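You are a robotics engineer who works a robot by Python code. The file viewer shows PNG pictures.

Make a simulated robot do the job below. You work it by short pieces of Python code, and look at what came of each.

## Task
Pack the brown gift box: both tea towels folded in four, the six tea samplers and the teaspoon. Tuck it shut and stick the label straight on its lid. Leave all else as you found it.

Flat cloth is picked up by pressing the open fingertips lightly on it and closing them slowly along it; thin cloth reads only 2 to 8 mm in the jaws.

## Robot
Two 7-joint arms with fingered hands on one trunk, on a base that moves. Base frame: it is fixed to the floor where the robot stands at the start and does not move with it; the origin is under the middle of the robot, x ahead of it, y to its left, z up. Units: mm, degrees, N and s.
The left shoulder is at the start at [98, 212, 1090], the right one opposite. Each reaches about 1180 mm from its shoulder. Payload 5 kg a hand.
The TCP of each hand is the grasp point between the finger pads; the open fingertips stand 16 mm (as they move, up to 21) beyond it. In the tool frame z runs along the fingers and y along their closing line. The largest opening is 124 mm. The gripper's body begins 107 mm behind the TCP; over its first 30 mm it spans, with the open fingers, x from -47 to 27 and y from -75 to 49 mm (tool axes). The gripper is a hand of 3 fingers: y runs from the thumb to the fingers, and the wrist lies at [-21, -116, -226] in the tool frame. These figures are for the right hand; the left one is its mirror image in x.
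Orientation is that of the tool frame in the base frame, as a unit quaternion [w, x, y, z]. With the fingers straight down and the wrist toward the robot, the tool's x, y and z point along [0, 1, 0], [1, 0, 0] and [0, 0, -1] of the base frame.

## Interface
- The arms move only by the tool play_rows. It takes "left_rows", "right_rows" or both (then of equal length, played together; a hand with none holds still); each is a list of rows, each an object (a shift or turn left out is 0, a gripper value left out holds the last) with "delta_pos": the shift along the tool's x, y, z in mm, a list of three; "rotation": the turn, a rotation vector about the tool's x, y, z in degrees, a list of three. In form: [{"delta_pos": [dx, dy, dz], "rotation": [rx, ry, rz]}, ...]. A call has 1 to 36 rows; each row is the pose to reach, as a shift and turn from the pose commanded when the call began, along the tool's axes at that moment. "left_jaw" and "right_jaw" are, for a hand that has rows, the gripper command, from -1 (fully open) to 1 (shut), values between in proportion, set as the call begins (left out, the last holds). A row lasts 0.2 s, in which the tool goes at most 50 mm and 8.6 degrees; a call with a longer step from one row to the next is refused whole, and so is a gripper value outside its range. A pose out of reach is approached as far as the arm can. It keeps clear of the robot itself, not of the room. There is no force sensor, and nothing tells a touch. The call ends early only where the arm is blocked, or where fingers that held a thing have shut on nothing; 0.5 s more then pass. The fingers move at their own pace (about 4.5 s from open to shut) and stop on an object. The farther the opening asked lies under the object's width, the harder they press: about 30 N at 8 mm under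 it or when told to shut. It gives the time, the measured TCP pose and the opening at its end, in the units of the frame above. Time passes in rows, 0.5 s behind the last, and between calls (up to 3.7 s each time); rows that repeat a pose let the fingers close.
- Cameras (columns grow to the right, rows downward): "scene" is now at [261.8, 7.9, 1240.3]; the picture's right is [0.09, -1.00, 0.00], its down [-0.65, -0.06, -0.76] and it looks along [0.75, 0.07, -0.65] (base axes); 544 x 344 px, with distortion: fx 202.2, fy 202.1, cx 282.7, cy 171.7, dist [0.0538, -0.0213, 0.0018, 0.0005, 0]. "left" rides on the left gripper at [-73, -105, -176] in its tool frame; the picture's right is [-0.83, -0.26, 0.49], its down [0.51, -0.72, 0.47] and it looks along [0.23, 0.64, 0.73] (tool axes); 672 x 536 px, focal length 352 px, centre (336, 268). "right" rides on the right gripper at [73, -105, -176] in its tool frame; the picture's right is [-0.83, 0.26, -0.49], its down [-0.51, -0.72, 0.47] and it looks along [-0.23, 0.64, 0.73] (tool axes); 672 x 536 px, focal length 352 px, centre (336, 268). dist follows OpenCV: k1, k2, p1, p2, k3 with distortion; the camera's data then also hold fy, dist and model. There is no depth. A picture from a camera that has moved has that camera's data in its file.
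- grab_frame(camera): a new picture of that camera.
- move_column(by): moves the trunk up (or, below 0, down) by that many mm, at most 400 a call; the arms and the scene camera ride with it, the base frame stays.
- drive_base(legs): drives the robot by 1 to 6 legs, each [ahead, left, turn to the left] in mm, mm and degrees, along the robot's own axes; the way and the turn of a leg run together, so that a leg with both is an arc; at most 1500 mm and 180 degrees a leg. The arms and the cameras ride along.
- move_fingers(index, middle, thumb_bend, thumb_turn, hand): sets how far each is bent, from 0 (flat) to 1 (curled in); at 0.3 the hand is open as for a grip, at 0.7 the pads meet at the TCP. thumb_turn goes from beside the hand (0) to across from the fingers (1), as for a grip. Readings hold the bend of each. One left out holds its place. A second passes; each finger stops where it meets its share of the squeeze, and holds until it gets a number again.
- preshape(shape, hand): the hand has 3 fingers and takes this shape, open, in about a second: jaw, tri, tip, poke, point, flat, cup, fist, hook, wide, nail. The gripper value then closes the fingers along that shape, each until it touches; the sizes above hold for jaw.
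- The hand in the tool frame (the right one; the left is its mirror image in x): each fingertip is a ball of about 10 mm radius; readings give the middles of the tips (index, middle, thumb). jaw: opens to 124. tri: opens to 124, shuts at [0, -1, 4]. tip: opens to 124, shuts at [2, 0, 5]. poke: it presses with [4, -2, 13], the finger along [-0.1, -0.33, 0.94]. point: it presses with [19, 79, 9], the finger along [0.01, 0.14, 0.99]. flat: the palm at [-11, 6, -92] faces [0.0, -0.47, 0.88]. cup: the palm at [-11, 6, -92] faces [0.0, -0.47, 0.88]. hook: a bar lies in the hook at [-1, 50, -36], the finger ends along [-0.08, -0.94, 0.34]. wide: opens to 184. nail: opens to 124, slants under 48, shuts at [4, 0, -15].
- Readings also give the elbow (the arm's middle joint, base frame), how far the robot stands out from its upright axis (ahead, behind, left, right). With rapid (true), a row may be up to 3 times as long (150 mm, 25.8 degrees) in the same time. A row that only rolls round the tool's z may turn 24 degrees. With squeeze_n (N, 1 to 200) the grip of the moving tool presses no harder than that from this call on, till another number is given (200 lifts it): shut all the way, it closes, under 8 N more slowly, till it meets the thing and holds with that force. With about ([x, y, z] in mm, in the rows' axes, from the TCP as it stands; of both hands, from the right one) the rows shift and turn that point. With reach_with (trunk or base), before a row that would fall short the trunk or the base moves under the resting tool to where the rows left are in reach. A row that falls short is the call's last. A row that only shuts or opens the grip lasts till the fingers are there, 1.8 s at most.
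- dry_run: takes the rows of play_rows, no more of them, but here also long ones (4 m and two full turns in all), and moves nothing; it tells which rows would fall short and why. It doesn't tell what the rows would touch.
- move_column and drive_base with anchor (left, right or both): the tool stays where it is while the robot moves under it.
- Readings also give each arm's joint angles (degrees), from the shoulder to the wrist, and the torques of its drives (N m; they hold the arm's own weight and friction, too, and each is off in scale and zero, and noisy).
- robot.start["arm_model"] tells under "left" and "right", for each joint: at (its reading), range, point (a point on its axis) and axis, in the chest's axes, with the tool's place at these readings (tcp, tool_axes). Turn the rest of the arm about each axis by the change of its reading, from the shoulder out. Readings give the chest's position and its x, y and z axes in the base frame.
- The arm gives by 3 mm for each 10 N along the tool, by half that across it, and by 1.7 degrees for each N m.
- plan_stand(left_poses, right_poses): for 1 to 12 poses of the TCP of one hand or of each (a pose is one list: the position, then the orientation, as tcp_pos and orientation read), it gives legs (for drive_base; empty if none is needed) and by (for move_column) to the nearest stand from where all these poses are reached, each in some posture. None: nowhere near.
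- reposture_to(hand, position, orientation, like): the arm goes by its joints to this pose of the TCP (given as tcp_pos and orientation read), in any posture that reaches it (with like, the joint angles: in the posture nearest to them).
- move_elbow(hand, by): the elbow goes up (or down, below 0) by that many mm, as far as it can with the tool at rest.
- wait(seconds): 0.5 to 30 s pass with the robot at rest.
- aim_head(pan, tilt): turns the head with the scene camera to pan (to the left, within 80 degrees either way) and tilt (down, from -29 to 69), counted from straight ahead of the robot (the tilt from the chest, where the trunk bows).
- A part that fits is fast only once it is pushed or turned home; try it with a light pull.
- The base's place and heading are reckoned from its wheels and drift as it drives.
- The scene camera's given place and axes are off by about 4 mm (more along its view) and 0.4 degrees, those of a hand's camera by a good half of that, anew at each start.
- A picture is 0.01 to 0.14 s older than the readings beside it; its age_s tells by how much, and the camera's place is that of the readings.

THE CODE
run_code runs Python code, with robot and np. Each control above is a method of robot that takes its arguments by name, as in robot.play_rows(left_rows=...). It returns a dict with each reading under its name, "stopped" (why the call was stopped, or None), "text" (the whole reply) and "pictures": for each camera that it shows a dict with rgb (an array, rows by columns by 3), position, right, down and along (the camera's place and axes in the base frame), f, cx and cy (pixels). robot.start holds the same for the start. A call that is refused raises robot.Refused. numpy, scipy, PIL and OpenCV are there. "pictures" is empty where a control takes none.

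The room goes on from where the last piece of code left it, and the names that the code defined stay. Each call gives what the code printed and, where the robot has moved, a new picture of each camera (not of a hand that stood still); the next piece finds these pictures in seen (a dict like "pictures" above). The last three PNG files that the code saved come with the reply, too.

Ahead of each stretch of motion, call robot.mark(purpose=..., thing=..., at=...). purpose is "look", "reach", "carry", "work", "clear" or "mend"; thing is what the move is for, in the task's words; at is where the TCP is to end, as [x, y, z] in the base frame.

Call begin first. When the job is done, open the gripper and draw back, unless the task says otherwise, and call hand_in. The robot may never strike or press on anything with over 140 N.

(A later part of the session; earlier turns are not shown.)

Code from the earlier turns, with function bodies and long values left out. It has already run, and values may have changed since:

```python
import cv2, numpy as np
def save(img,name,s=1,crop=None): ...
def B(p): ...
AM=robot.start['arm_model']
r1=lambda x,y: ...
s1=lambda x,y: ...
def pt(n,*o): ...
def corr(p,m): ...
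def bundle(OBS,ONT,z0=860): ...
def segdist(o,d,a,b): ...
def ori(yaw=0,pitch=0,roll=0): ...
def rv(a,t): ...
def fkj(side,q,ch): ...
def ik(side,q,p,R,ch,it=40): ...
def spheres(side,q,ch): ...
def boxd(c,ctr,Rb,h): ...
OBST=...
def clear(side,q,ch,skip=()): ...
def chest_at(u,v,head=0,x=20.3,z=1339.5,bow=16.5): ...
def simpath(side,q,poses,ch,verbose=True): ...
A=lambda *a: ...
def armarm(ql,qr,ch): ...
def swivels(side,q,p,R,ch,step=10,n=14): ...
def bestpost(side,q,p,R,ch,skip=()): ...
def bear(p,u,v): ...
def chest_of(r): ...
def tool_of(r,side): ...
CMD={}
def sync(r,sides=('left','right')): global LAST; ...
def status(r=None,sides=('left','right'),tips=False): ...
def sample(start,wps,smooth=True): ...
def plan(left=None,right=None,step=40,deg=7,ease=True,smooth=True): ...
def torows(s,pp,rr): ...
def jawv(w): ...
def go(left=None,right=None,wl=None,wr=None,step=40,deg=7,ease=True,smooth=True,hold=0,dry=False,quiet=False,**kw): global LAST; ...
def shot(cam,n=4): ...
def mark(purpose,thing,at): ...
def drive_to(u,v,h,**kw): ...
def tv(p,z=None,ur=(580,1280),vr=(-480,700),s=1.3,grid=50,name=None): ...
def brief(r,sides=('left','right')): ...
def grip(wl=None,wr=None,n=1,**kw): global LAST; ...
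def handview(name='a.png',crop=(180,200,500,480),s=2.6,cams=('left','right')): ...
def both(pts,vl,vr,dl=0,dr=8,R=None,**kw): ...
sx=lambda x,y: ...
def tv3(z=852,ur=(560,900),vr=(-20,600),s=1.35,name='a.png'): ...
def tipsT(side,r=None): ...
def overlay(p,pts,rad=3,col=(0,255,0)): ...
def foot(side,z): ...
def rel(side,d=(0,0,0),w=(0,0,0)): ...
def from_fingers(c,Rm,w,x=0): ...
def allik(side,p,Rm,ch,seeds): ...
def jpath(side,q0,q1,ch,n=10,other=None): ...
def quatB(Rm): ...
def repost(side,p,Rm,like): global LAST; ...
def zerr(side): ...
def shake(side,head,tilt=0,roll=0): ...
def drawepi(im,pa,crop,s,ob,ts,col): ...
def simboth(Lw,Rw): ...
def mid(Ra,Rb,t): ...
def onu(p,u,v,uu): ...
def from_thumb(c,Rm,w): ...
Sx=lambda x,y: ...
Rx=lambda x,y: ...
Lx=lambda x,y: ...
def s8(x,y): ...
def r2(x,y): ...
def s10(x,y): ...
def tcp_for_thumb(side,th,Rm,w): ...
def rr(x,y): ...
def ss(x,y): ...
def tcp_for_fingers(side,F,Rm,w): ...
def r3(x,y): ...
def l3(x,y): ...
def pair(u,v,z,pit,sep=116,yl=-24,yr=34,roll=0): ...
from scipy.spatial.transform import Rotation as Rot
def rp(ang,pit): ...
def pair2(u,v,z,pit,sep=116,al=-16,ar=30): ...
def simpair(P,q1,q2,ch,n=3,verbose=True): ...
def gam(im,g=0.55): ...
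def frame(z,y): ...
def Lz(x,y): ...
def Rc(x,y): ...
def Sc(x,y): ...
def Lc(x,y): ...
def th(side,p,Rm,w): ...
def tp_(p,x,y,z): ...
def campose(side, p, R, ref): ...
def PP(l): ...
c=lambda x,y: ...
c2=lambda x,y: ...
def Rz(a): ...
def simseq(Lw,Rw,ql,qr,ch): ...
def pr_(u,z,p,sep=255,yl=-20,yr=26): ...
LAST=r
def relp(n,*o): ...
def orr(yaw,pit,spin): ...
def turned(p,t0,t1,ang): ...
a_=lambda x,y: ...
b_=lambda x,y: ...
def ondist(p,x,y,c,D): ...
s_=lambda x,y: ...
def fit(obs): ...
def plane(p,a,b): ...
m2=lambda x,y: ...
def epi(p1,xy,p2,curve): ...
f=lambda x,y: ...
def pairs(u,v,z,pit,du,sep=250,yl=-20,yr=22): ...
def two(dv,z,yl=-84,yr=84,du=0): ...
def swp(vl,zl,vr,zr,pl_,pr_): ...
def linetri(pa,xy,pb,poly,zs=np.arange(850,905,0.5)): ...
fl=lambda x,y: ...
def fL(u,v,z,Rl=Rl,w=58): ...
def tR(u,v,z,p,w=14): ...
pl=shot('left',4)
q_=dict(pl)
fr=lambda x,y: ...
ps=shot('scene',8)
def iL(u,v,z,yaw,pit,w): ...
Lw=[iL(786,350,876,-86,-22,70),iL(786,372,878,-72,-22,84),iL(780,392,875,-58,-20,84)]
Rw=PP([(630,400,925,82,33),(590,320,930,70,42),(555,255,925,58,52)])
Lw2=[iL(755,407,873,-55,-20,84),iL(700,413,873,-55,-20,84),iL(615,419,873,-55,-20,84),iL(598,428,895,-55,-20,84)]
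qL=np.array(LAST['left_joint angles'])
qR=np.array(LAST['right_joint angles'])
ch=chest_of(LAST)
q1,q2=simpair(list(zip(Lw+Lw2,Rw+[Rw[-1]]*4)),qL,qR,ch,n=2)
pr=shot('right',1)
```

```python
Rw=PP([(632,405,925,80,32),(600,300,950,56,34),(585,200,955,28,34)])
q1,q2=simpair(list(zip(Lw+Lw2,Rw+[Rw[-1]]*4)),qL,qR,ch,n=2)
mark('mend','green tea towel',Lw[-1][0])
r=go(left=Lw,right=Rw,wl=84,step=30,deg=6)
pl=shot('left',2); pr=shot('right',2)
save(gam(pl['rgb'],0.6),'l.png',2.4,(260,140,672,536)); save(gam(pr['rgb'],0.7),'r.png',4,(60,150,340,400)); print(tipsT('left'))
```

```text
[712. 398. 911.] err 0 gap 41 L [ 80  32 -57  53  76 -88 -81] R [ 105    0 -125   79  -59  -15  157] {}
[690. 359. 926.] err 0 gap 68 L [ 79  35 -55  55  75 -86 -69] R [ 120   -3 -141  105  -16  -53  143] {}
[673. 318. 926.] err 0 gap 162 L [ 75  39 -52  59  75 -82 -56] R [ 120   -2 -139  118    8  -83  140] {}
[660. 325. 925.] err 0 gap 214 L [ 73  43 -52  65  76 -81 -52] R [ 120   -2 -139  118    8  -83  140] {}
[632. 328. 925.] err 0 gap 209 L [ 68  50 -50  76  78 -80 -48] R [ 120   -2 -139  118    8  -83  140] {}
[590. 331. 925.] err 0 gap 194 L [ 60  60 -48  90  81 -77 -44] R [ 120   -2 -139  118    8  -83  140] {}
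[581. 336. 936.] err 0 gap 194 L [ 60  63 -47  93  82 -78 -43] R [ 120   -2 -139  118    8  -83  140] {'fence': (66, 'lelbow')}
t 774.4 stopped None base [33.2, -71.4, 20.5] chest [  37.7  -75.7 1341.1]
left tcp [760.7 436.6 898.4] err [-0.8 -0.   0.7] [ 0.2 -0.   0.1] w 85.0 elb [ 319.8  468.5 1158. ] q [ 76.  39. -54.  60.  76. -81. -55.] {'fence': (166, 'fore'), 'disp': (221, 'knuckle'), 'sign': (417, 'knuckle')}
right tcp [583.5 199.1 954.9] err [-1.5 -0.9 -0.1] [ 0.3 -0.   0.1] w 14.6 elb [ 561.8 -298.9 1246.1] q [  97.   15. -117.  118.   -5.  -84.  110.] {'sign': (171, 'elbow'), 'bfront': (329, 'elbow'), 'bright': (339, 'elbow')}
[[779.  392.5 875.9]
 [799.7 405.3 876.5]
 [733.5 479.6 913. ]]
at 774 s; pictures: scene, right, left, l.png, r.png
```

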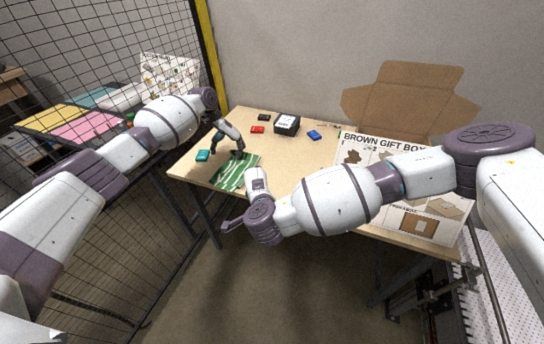

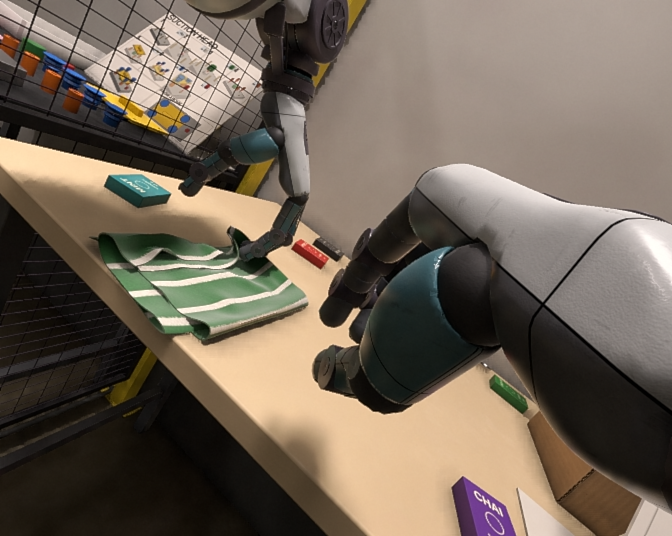

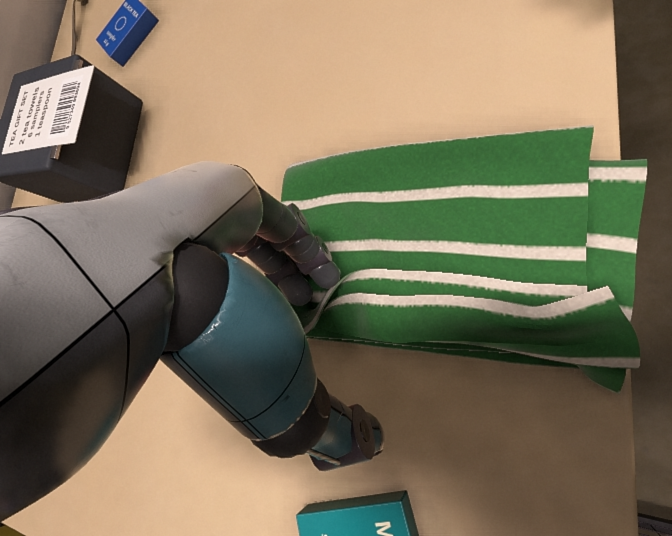

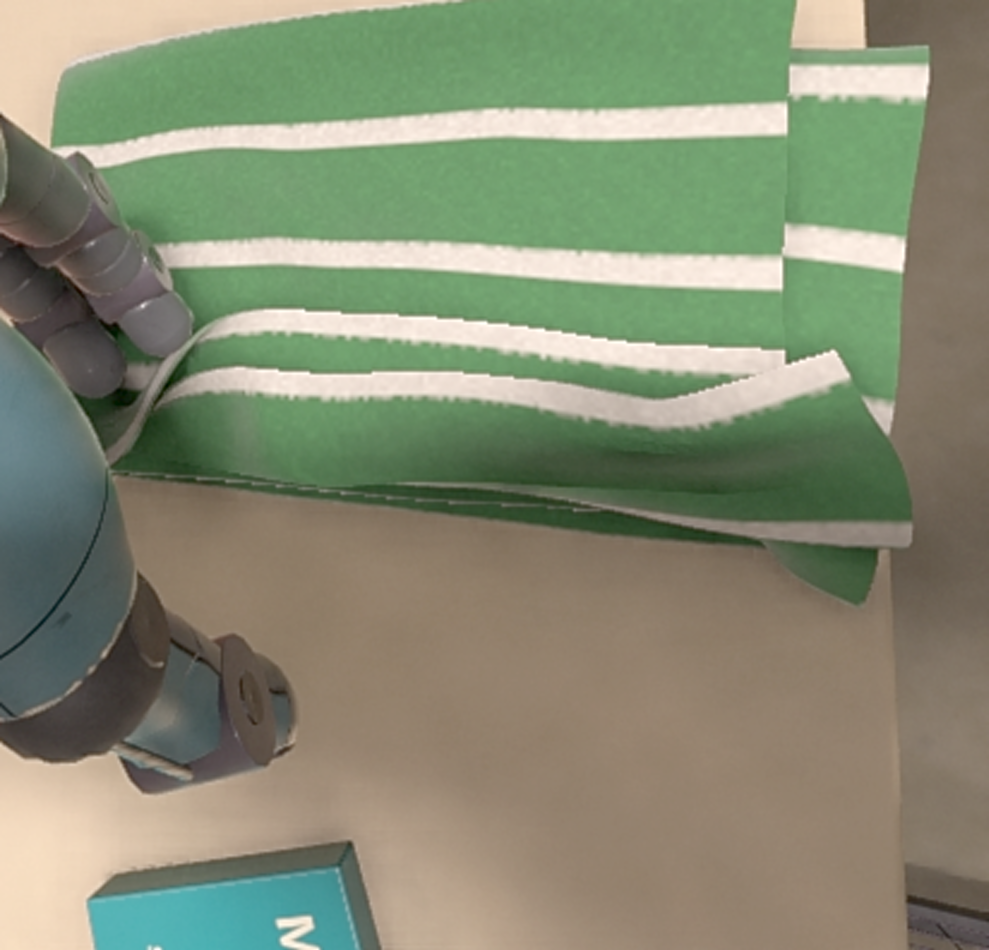

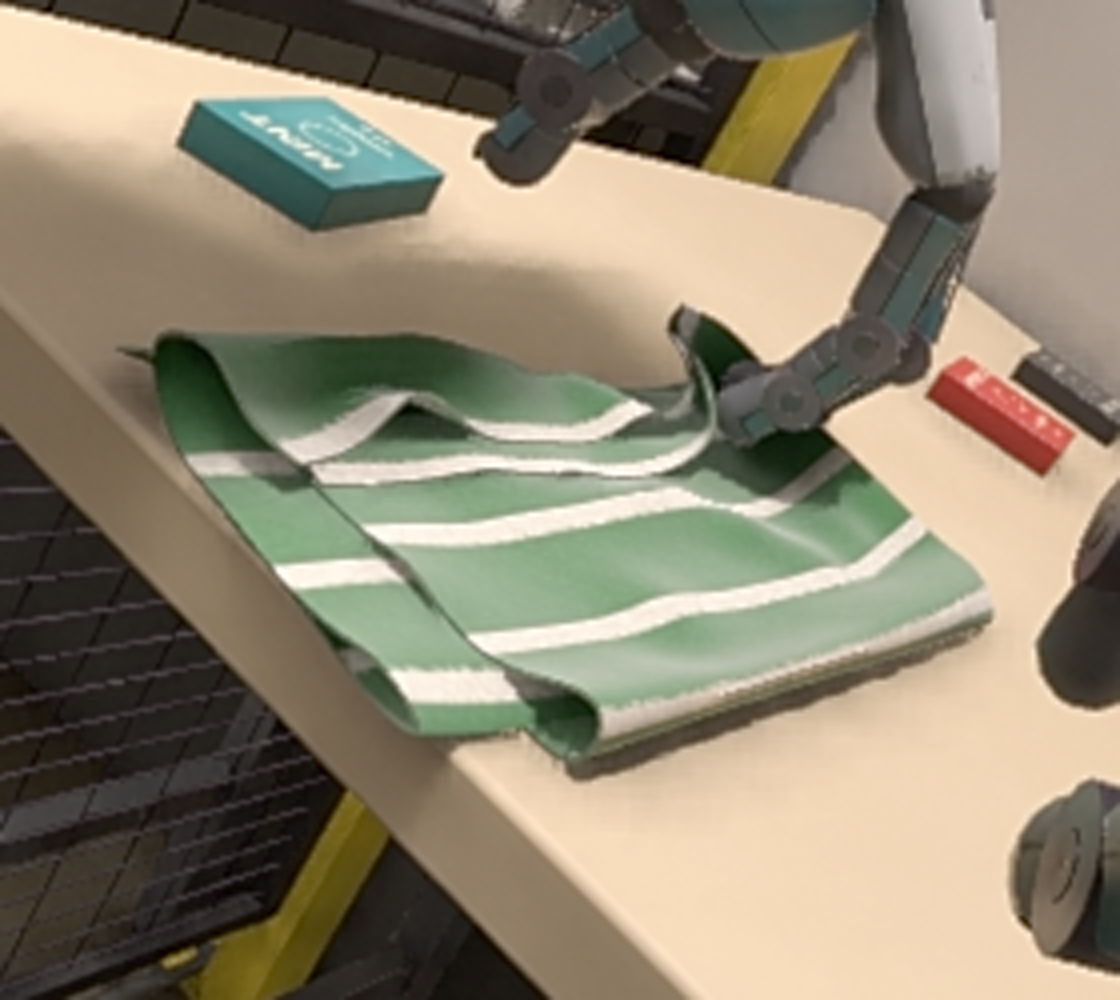

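```python
Lw2=[iL(768,406,872,-55,-20,84),iL(745,416,872,-55,-20,84),iL(705,420,872,-55,-20,84)]
r=go(left=Lw2,step=9,deg=6)
pl=shot('left',2); pr=shot('right',2)
save(gam(pl['rgb'],0.6),'l.png',2.4,(220,100,672,500)); save(gam(pr['rgb'],0.7),'r.png',4,(60,150,340,400)); print(tipsT('left'))
```

```text
t 776.9 stopped None base [33.2, -71.4, 20.5] chest [  38.   -75.9 1341. ]
left tcp [683.8 463.5 895.4] err [-0.4 -0.1  0.7] [ 0.1 -0.2  0.1] w 85.0 elb [ 239.8  521.8 1151.1] q [ 68.  50. -51.  74.  78. -80. -49.] {'fence': (118, 'elbow'), 'disp': (300, 'knuckle'), 'sign': (440, 'knuckle')}
[[704.5 420.4 873. ]
 [724.4 434.2 873.7]
 [654.3 505.  909.9]]
at 777 s; pictures: scene, left, l.png, r.png
```

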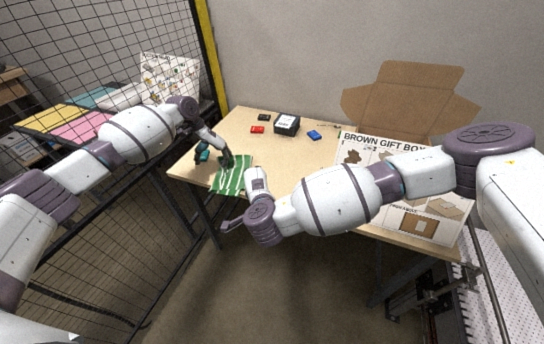

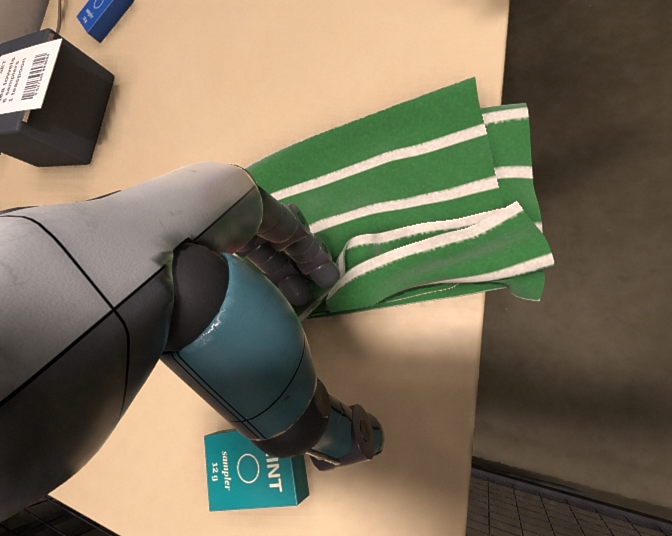

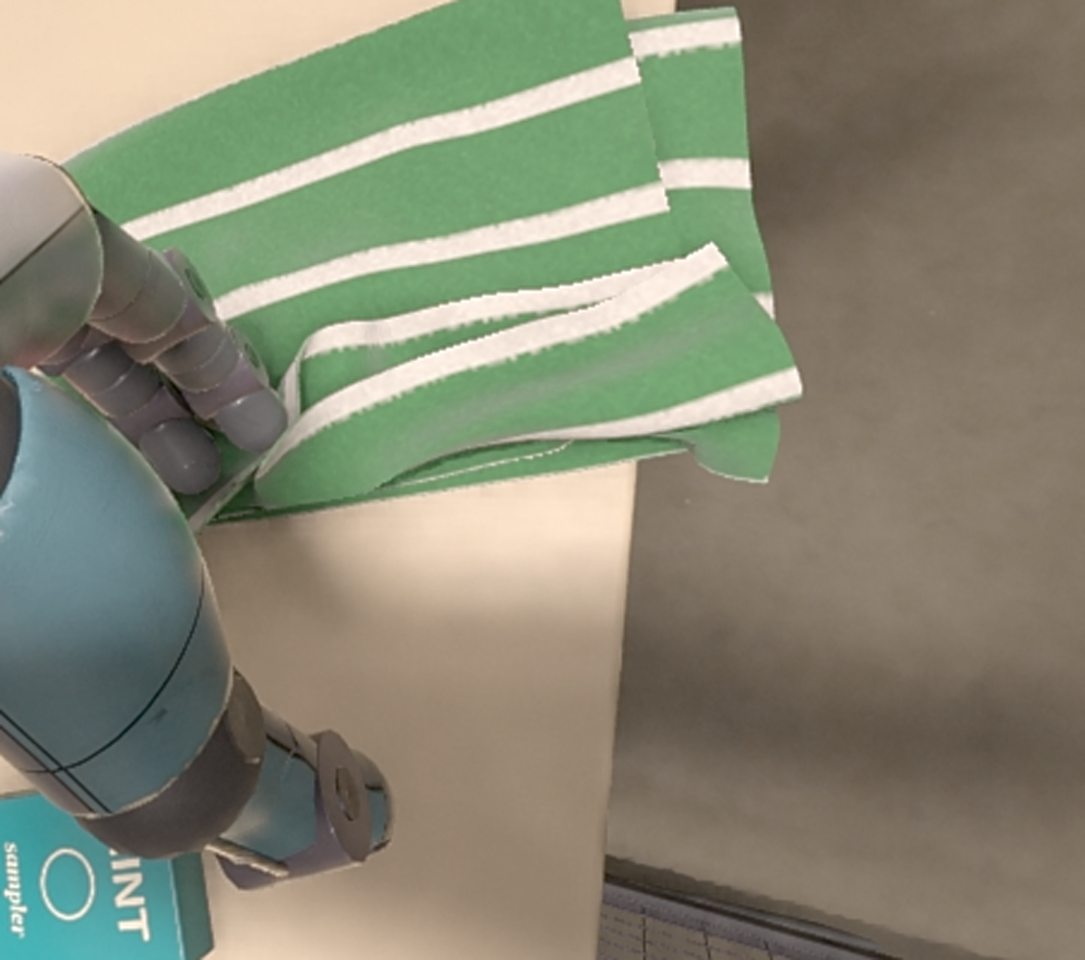

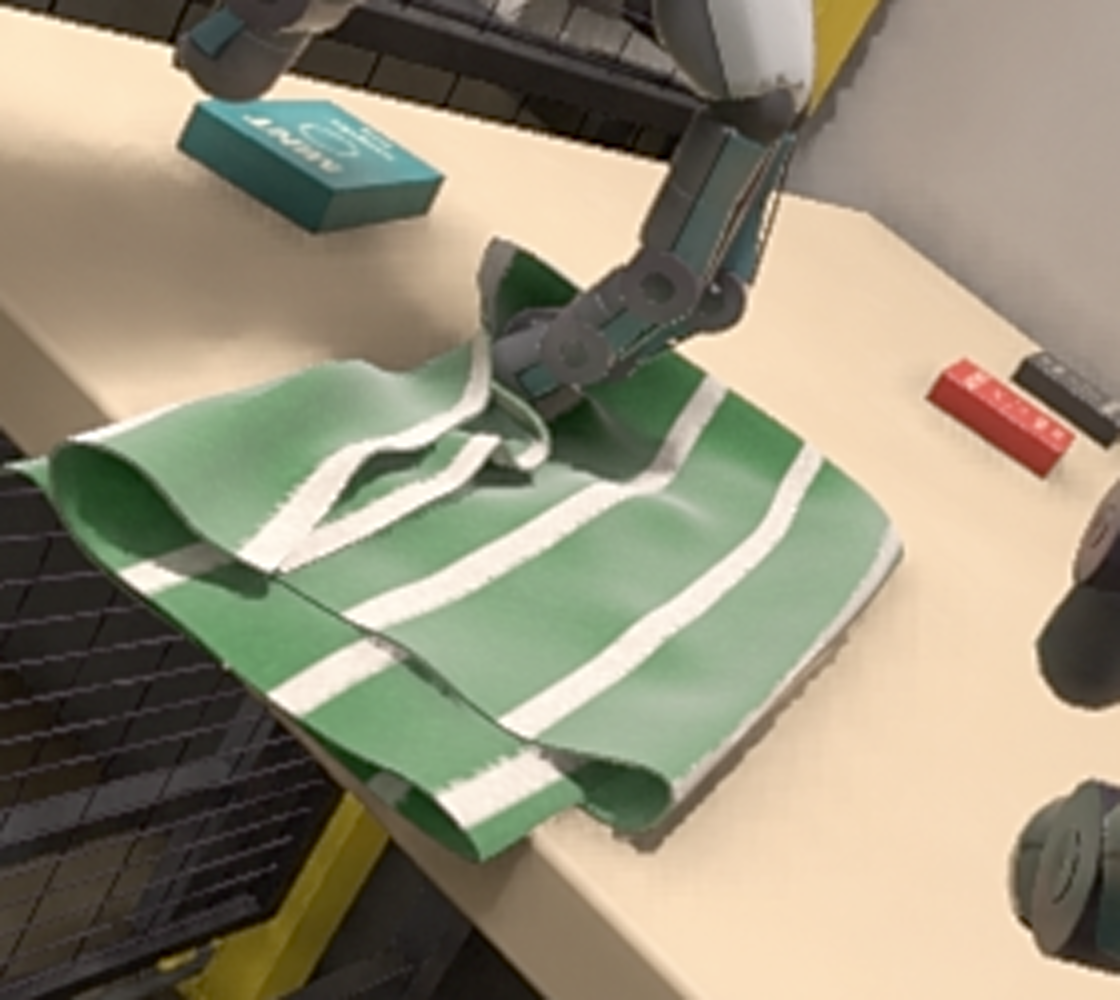

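```python
tv(pl,860,(540,820),(250,500),3.2,20,'t.png')
Rp=ori(42,45)
Rw=[th('right',A(632,285,895),ori(38,42),0),th('right',A(662,326,880),Rp,0),th('right',A(664,328,863),Rp,0)]
Lw3=[iL(665,416,873,-55,-20,84),iL(620,412,874,-55,-20,84),iL(575,416,877,-55,-20,84)]
qL=np.array(LAST['left_joint angles']); qR=np.array(LAST['right_joint angles']); ch=chest_of(LAST)
q1,q2=simpair(list(zip([CMD['left']]*3+Lw3,Rw+[Rw[-1]]*3)),qL,qR,ch,n=2); print(armarm(q1,q2,ch))
```

```text
[660. 376. 900.] err 0 gap 133 L [ 69  49 -51  74  78 -80 -49] R [  94    9 -120  100  -19  -68  116] {}
[675. 396. 893.] err 0 gap 86 L [ 69  49 -51  74  78 -80 -49] R [  92    6 -120   90  -25  -60  120] {'table': (42, 'rthumb')}
[676. 397. 884.] err 0 gap 84 L [ 69  49 -51  74  78 -80 -49] R [  91    5 -120   88  -26  -60  121] {'table': (25, 'rthumb')}
[656. 395. 885.] err 0 gap 63 L [ 65  54 -50  82  79 -79 -46] R [  91    5 -120   88  -26  -60  121] {'table': (25, 'rthumb')}
[633. 393. 885.] err 0 gap 53 L [ 61  59 -49  90  80 -77 -43] R [  91    5 -120   88  -26  -60  121] {'table': (25, 'rthumb')}
[611. 395. 887.] err 0 gap 59 L [ 57  65 -48  96  82 -75 -42] R [  91    5 -120   88  -26  -60  121] {'fence': (60, 'lelbow'), 'table': (25, 'rthumb')}
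(68, 'knuckle', 'knuckle')
at 777 s; pictures: t.png
```

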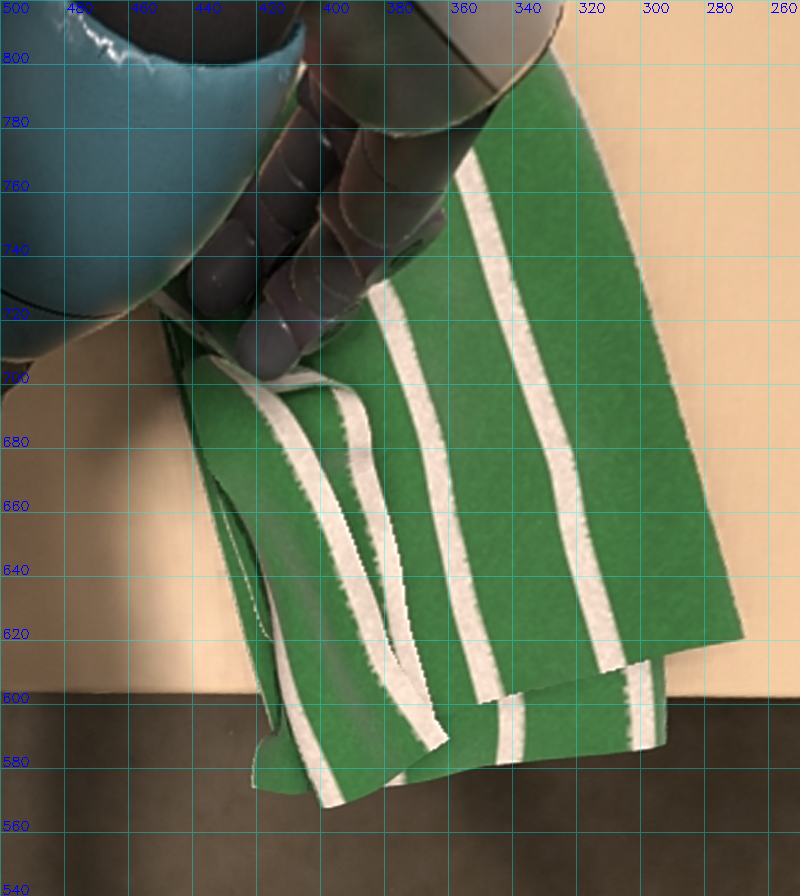

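```python
Rw=[th('right',A(634,272,895),ori(38,42),0),th('right',A(666,308,882),Rp,0),th('right',A(668,310,863.5),Rp,0)]
mark('mend','green tea towel',Rw[-1][0])
r=go(right=Rw,wr=0,step=22,deg=6)
Lw3=[iL(668,412,873,-55,-20,84),iL(628,404,873,-55,-20,84),iL(588,402,874,-55,-20,84),iL(570,412,878,-55,-20,84)]
mark('mend','green tea towel',Lw3[-1][0])
r=go(left=Lw3,step=9,deg=6)
pl=shot('left',2); pr=shot('right',2)
save(gam(pl['rgb'],0.6),'l.png',2,(100,50,600,450)); save(gam(pr['rgb'],0.7),'r.png',2.5,(0,120,400,450)); print(tipsT('left'))
```

```text
t 779.3 stopped None base [33.2, -71.5, 20.5] chest [  38.3  -76.1 1340.5]
right tcp [671.  314.1 874.4] err [-0.7  0.8 -0.1] [-0.   0.1  0.1] w 0.0 elb [ 536.1 -254.8 1156.7] q [  86.    9. -114.   90.  -30.  -57.  116.] {'sign': (99, 'fore'), 'bfront': (278, 'fore'), 'bleft': (278, 'fore')}
t 783.3 stopped None base [33.2, -71.4, 20.5] chest [  38.1  -76.1 1340.8]
left tcp [548.8 455.5 900.9] err [-0.4 -0.1  0.2] [-0.   0.   0.2] w 85.0 elb [ 115.2  581.8 1183. ] q [ 57.  66. -48.  98.  82. -74. -41.] {'fence': (58, 'elbow'), 'disp': (426, 'knuckle'), 'sign': (442, 'knuckle')}
[[569.4 412.4 878.6]
 [589.4 426.2 879.1]
 [519.3 497.  915.4]]
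at 784 s; pictures: scene, right, left, l.png, r.png
```

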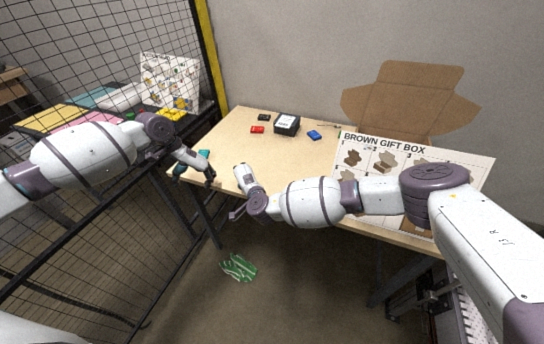

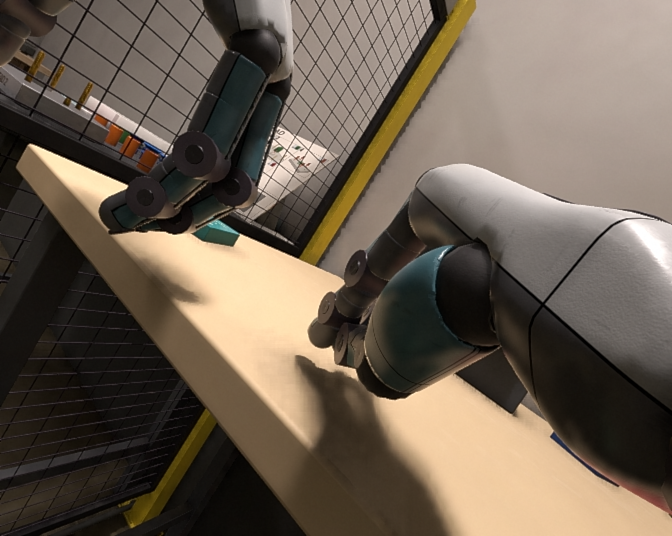

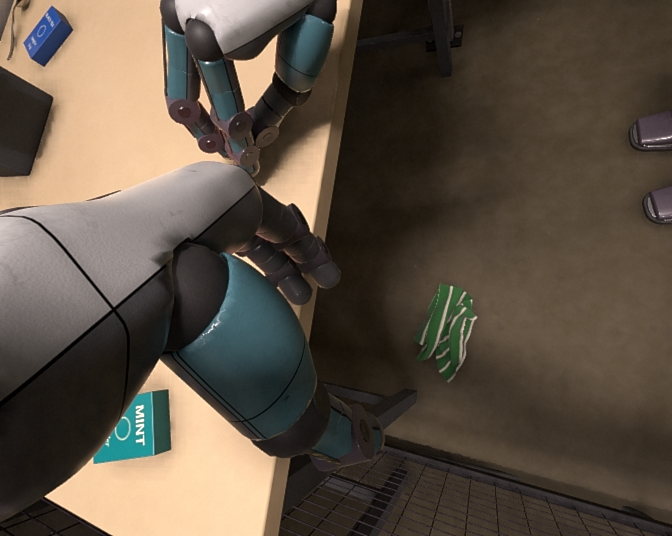

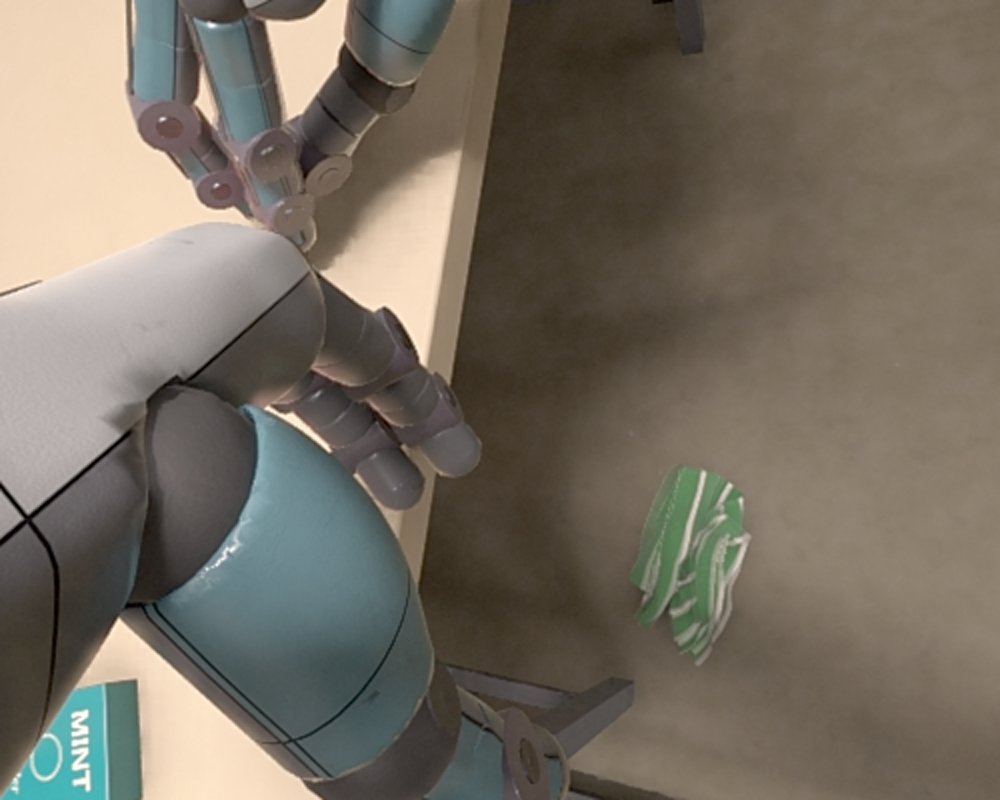

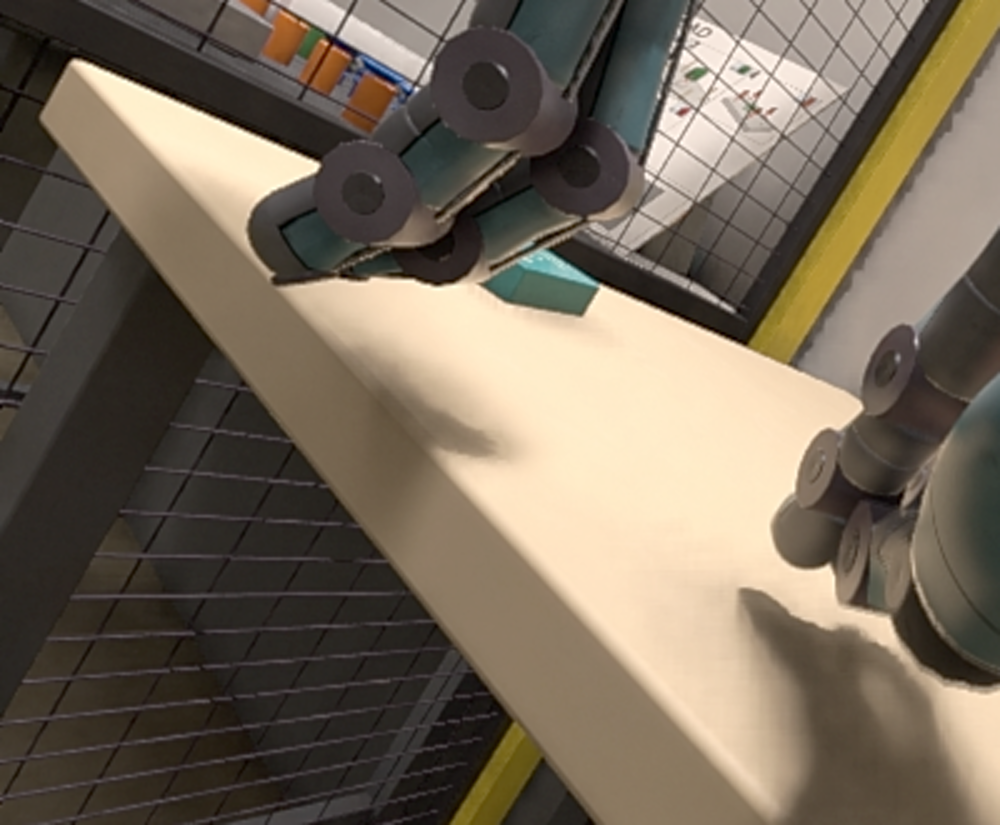

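```python
print(LAST['text'][:3000])
ps=shot('scene',6); pl=shot('left',4)
save(gam(ps['rgb'],0.6),'s.png',4,(120,150,360,344))
q_=dict(pl); q_['rgb']=gam(pl['rgb'],0.6); tv(q_,8,(0,1000),(-200,850),0.95,50,'t.png')
q_=dict(ps); q_['rgb']=gam(ps['rgb'],0.6); tv(q_,8,(0,1200),(-600,850),0.75,100,'t2.png')
print(tp_(pl,447,330,15),tp_(ps,238,268,15))
```

```text
t: 783.3
left_tcp_pos: [447.0, 555.8, 900.9]
left_orientation: [-0.159, 0.904, 0.39, -0.069]
left_gripper_width: 85.0
left_shape: jaw
left_bend: [0.43, 0.43, 0.42, 0.99]
left_fingertips: [[-8.0, 51.9, 4.9], [16.3, 51.9, 4.3], [-0.2, -52.8, 3.8]]
left_joint angles: [57.0, 65.8, -48.5, 97.5, 82.3, -74.4, -40.7]
left_joint torques: [25.33, 22.9, 17.33, 4.44, 0.19, -0.15, -0.03]
left_elbow: [-3.1, 593.1, 1183.0]
right_tcp_pos: [594.9, 441.5, 874.5]
right_orientation: [0.119, 0.289, 0.878, 0.363]
right_gripper_width: 0.0
right_shape: jaw
right_bend: [0.71, 0.7, 0.73, 1.0]
right_fingertips: [[9.7, 0.7, 4.0], [-15.5, 6.8, 5.4], [-3.2, 3.0, -1.7]]
right_joint angles: [86.2, 9.3, -114.3, 89.8, -29.5, -57.0, 115.9]
right_joint torques: [37.88, -2.65, 17.49, 2.88, -1.09, -1.4, 0.16]
right_elbow: [576.0, -143.1, 1157.9]
left joints allow a turn about the tool's z of: [150.0, -120.0]
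trunk travel left (down, up): [-520.0, 44.0]
robot x, y, heading: [33.2, -71.4, 20.5]
stands out: [740.0, 260.0, 720.0, 340.0]
chest position: [52.5, -67.0, 1340.8]
chest axes: [[0.8976, 0.3397, -0.2808], [-0.354, 0.9353, 0.0], [0.2626, 0.0994, 0.9598]]
head pan, tilt: [9.9, 45.1]
[561. 414.  15.] [570. 415.  15.]
at 784 s; pictures: s.png, t.png, t2.png
```

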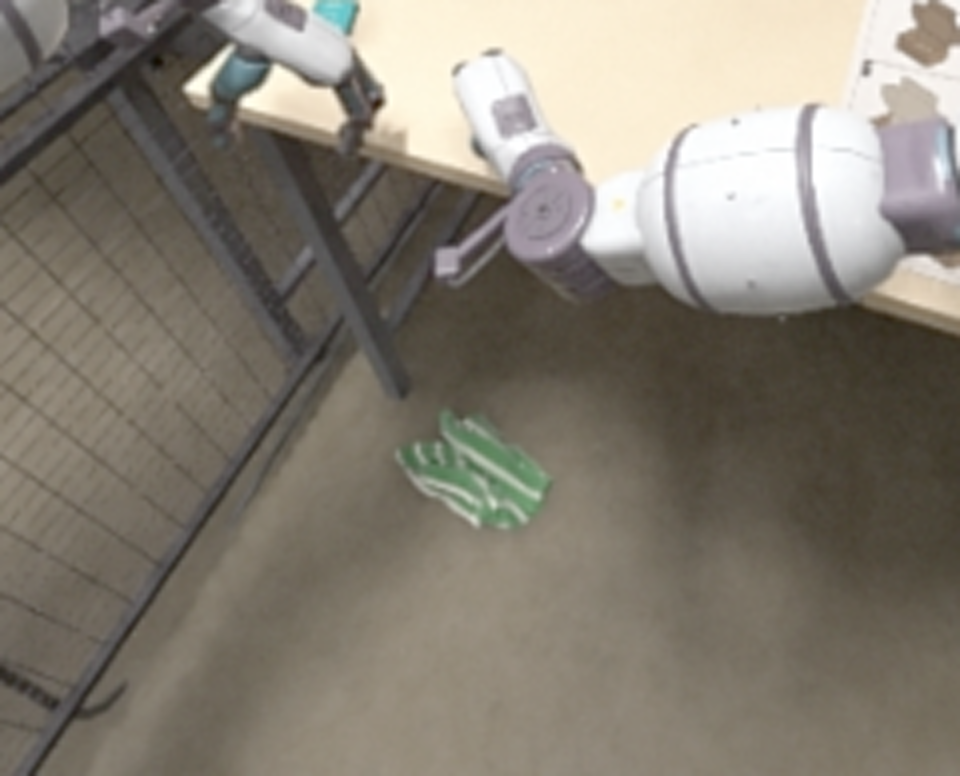

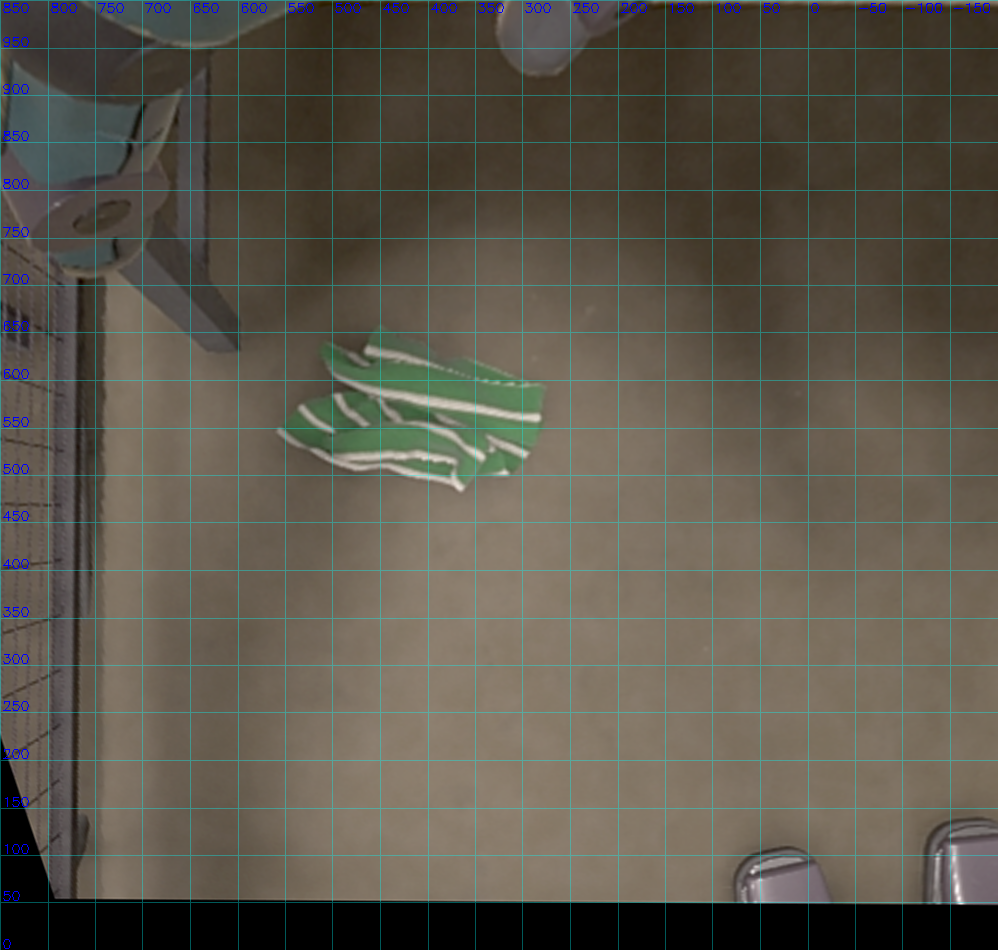

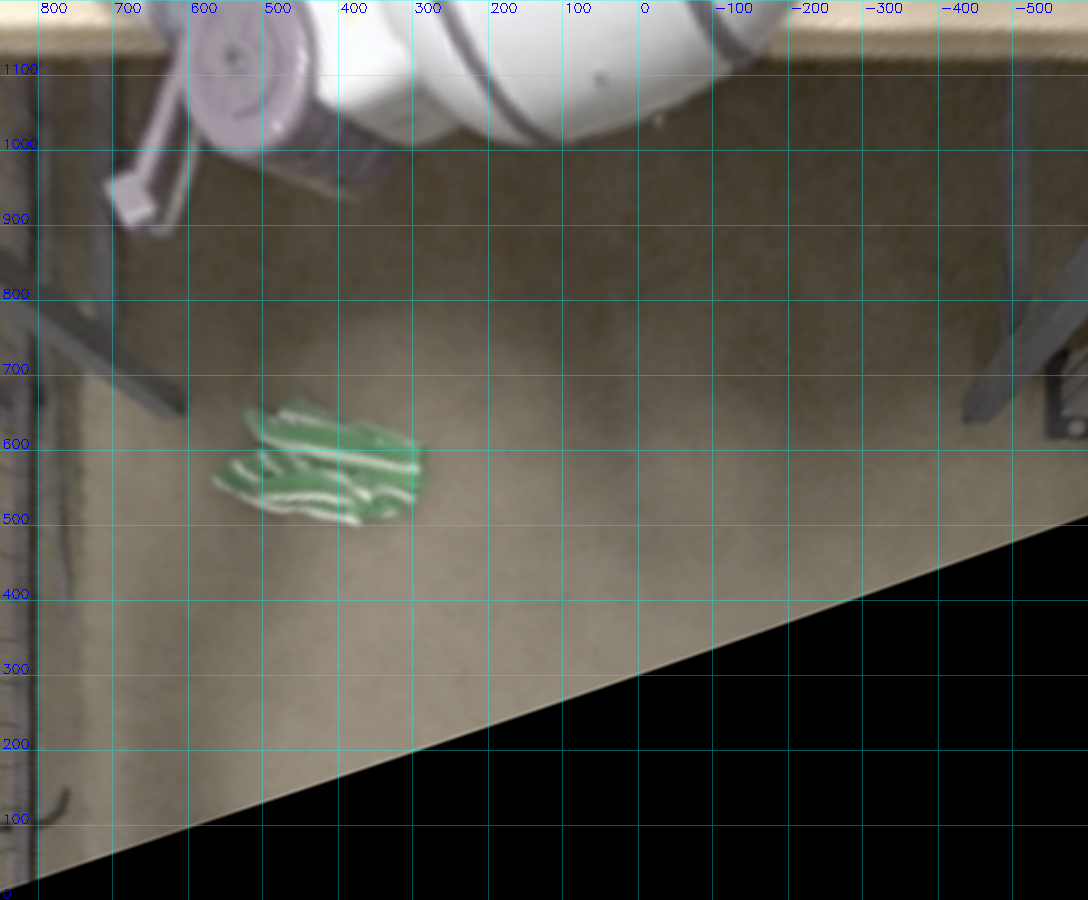

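```python
s0=robot.start
print({k:s0[k] for k in ('chest position','chest axes','trunk travel left (down, up)','stands out','head pan, tilt')})
print(AM['left']['point'] if 'point' in AM['left'] else AM['left'])
def pose7(p,R):
    Rb=np.stack([B(R[:,i]) for i in range(3)],1); q=Rot.from_matrix(Rb).as_quat()
    return [float(x) for x in B(p)]+[float(q[3]),float(q[0]),float(q[1]),float(q[2])]
for side in ('left','right'):
  for yaw,pit in ((0,0),(0,20),(30,20),(-30,10)):
    try:
        d=robot.plan_stand(**{side+'_poses':[pose7(A(545,400,18),ori(yaw,pit))]}); print(side,yaw,pit,d['text'][:200])
    except Exception as e: print(e)
```

```text
{'chest position': [82.0, 0.0, 1101.6], 'chest axes': [[0.8092, 0.0, -0.5876], [0.0, 1.0, 0.0], [0.5876, 0.0, 0.8092]], 'trunk travel left (down, up)': [-279.0, 285.0], 'stands out': [810.0, 300.0, 710.0, 700.0], 'head pan, tilt': [5.4, 40.8]}
[[20.0, 127.9, 0.0], [20.0, 211.7, 0.0], [84.1, 337.5, 26.0], [245.1, 618.5, 118.4], [276.9, 543.6, 239.4], [303.2, 335.9, 454.6], [355.8, 336.2, 438.5]]
left 0 0 legs: []
by: -500.0
left 0 20 legs: []
by: -500.0
left 30 20 legs: []
by: -500.0
left -30 10 legs: []
by: -500.0
right 0 0 legs: [[75.0, 225.0, 0.0]]
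by: -500.0
right 0 20 legs: [[75.0, 300.0, 0.0]]
by: -500.0
right 30 20 legs: [[150.0, 150.0, 0.0]]
by: -500.0
right -30 10 legs: [[150.0, 300.0, 0.0]]
by: -500.0
at 784 s; pictures: scene
```

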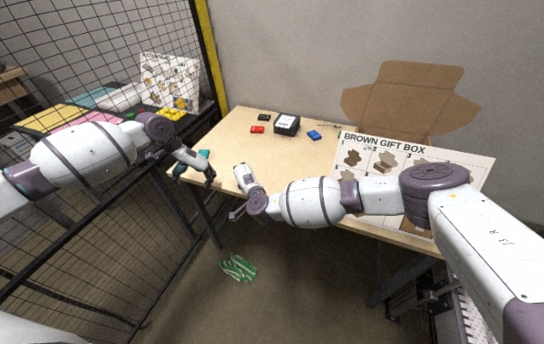

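```python
p0=robot.start['pictures']; print(p0.keys(), {k:(np.round(v[0]),np.round(v[2])) for k,v in OBST.items()})
save(gam(p0['scene']['rgb'],0.7),'a.png',2); save(gam(ps['rgb'],0.7),'b.png',2); save(gam(p0['right']['rgb'],0.7),'c.png',1.3)
```

```text
dict_keys(['scene', 'right', 'left']) {'sign': (array([ 710., -260.,  986.]), array([152., 212.,   4.])), 'fence': (array([500., 780., 750.]), array([1500,   55,  770])), 'wall': (array([1340.,    0., 1000.]), array([  50, 2000, 1500])), 'table': (array([930.,  80., 835.]), array([325, 570,  15])), 'disp': (array([1088.,  239.,  890.]), array([65, 58, 42])), 'lid': (array([1076., -249., 1055.]), array([  4, 140, 205])), 'flaps': (array([1074., -249., 1075.]), array([  4, 250,  95])), 'bfront': (array([ 876., -249.,  912.]), array([  2, 150,  63])), 'bleft': (array([ 976., -104.,  912.]), array([102,   5,  63])), 'bright': (array([ 976., -394.,  912.]), array([102,   5,  63]))}
at 784 s; pictures: a.png, b.png, c.png
```

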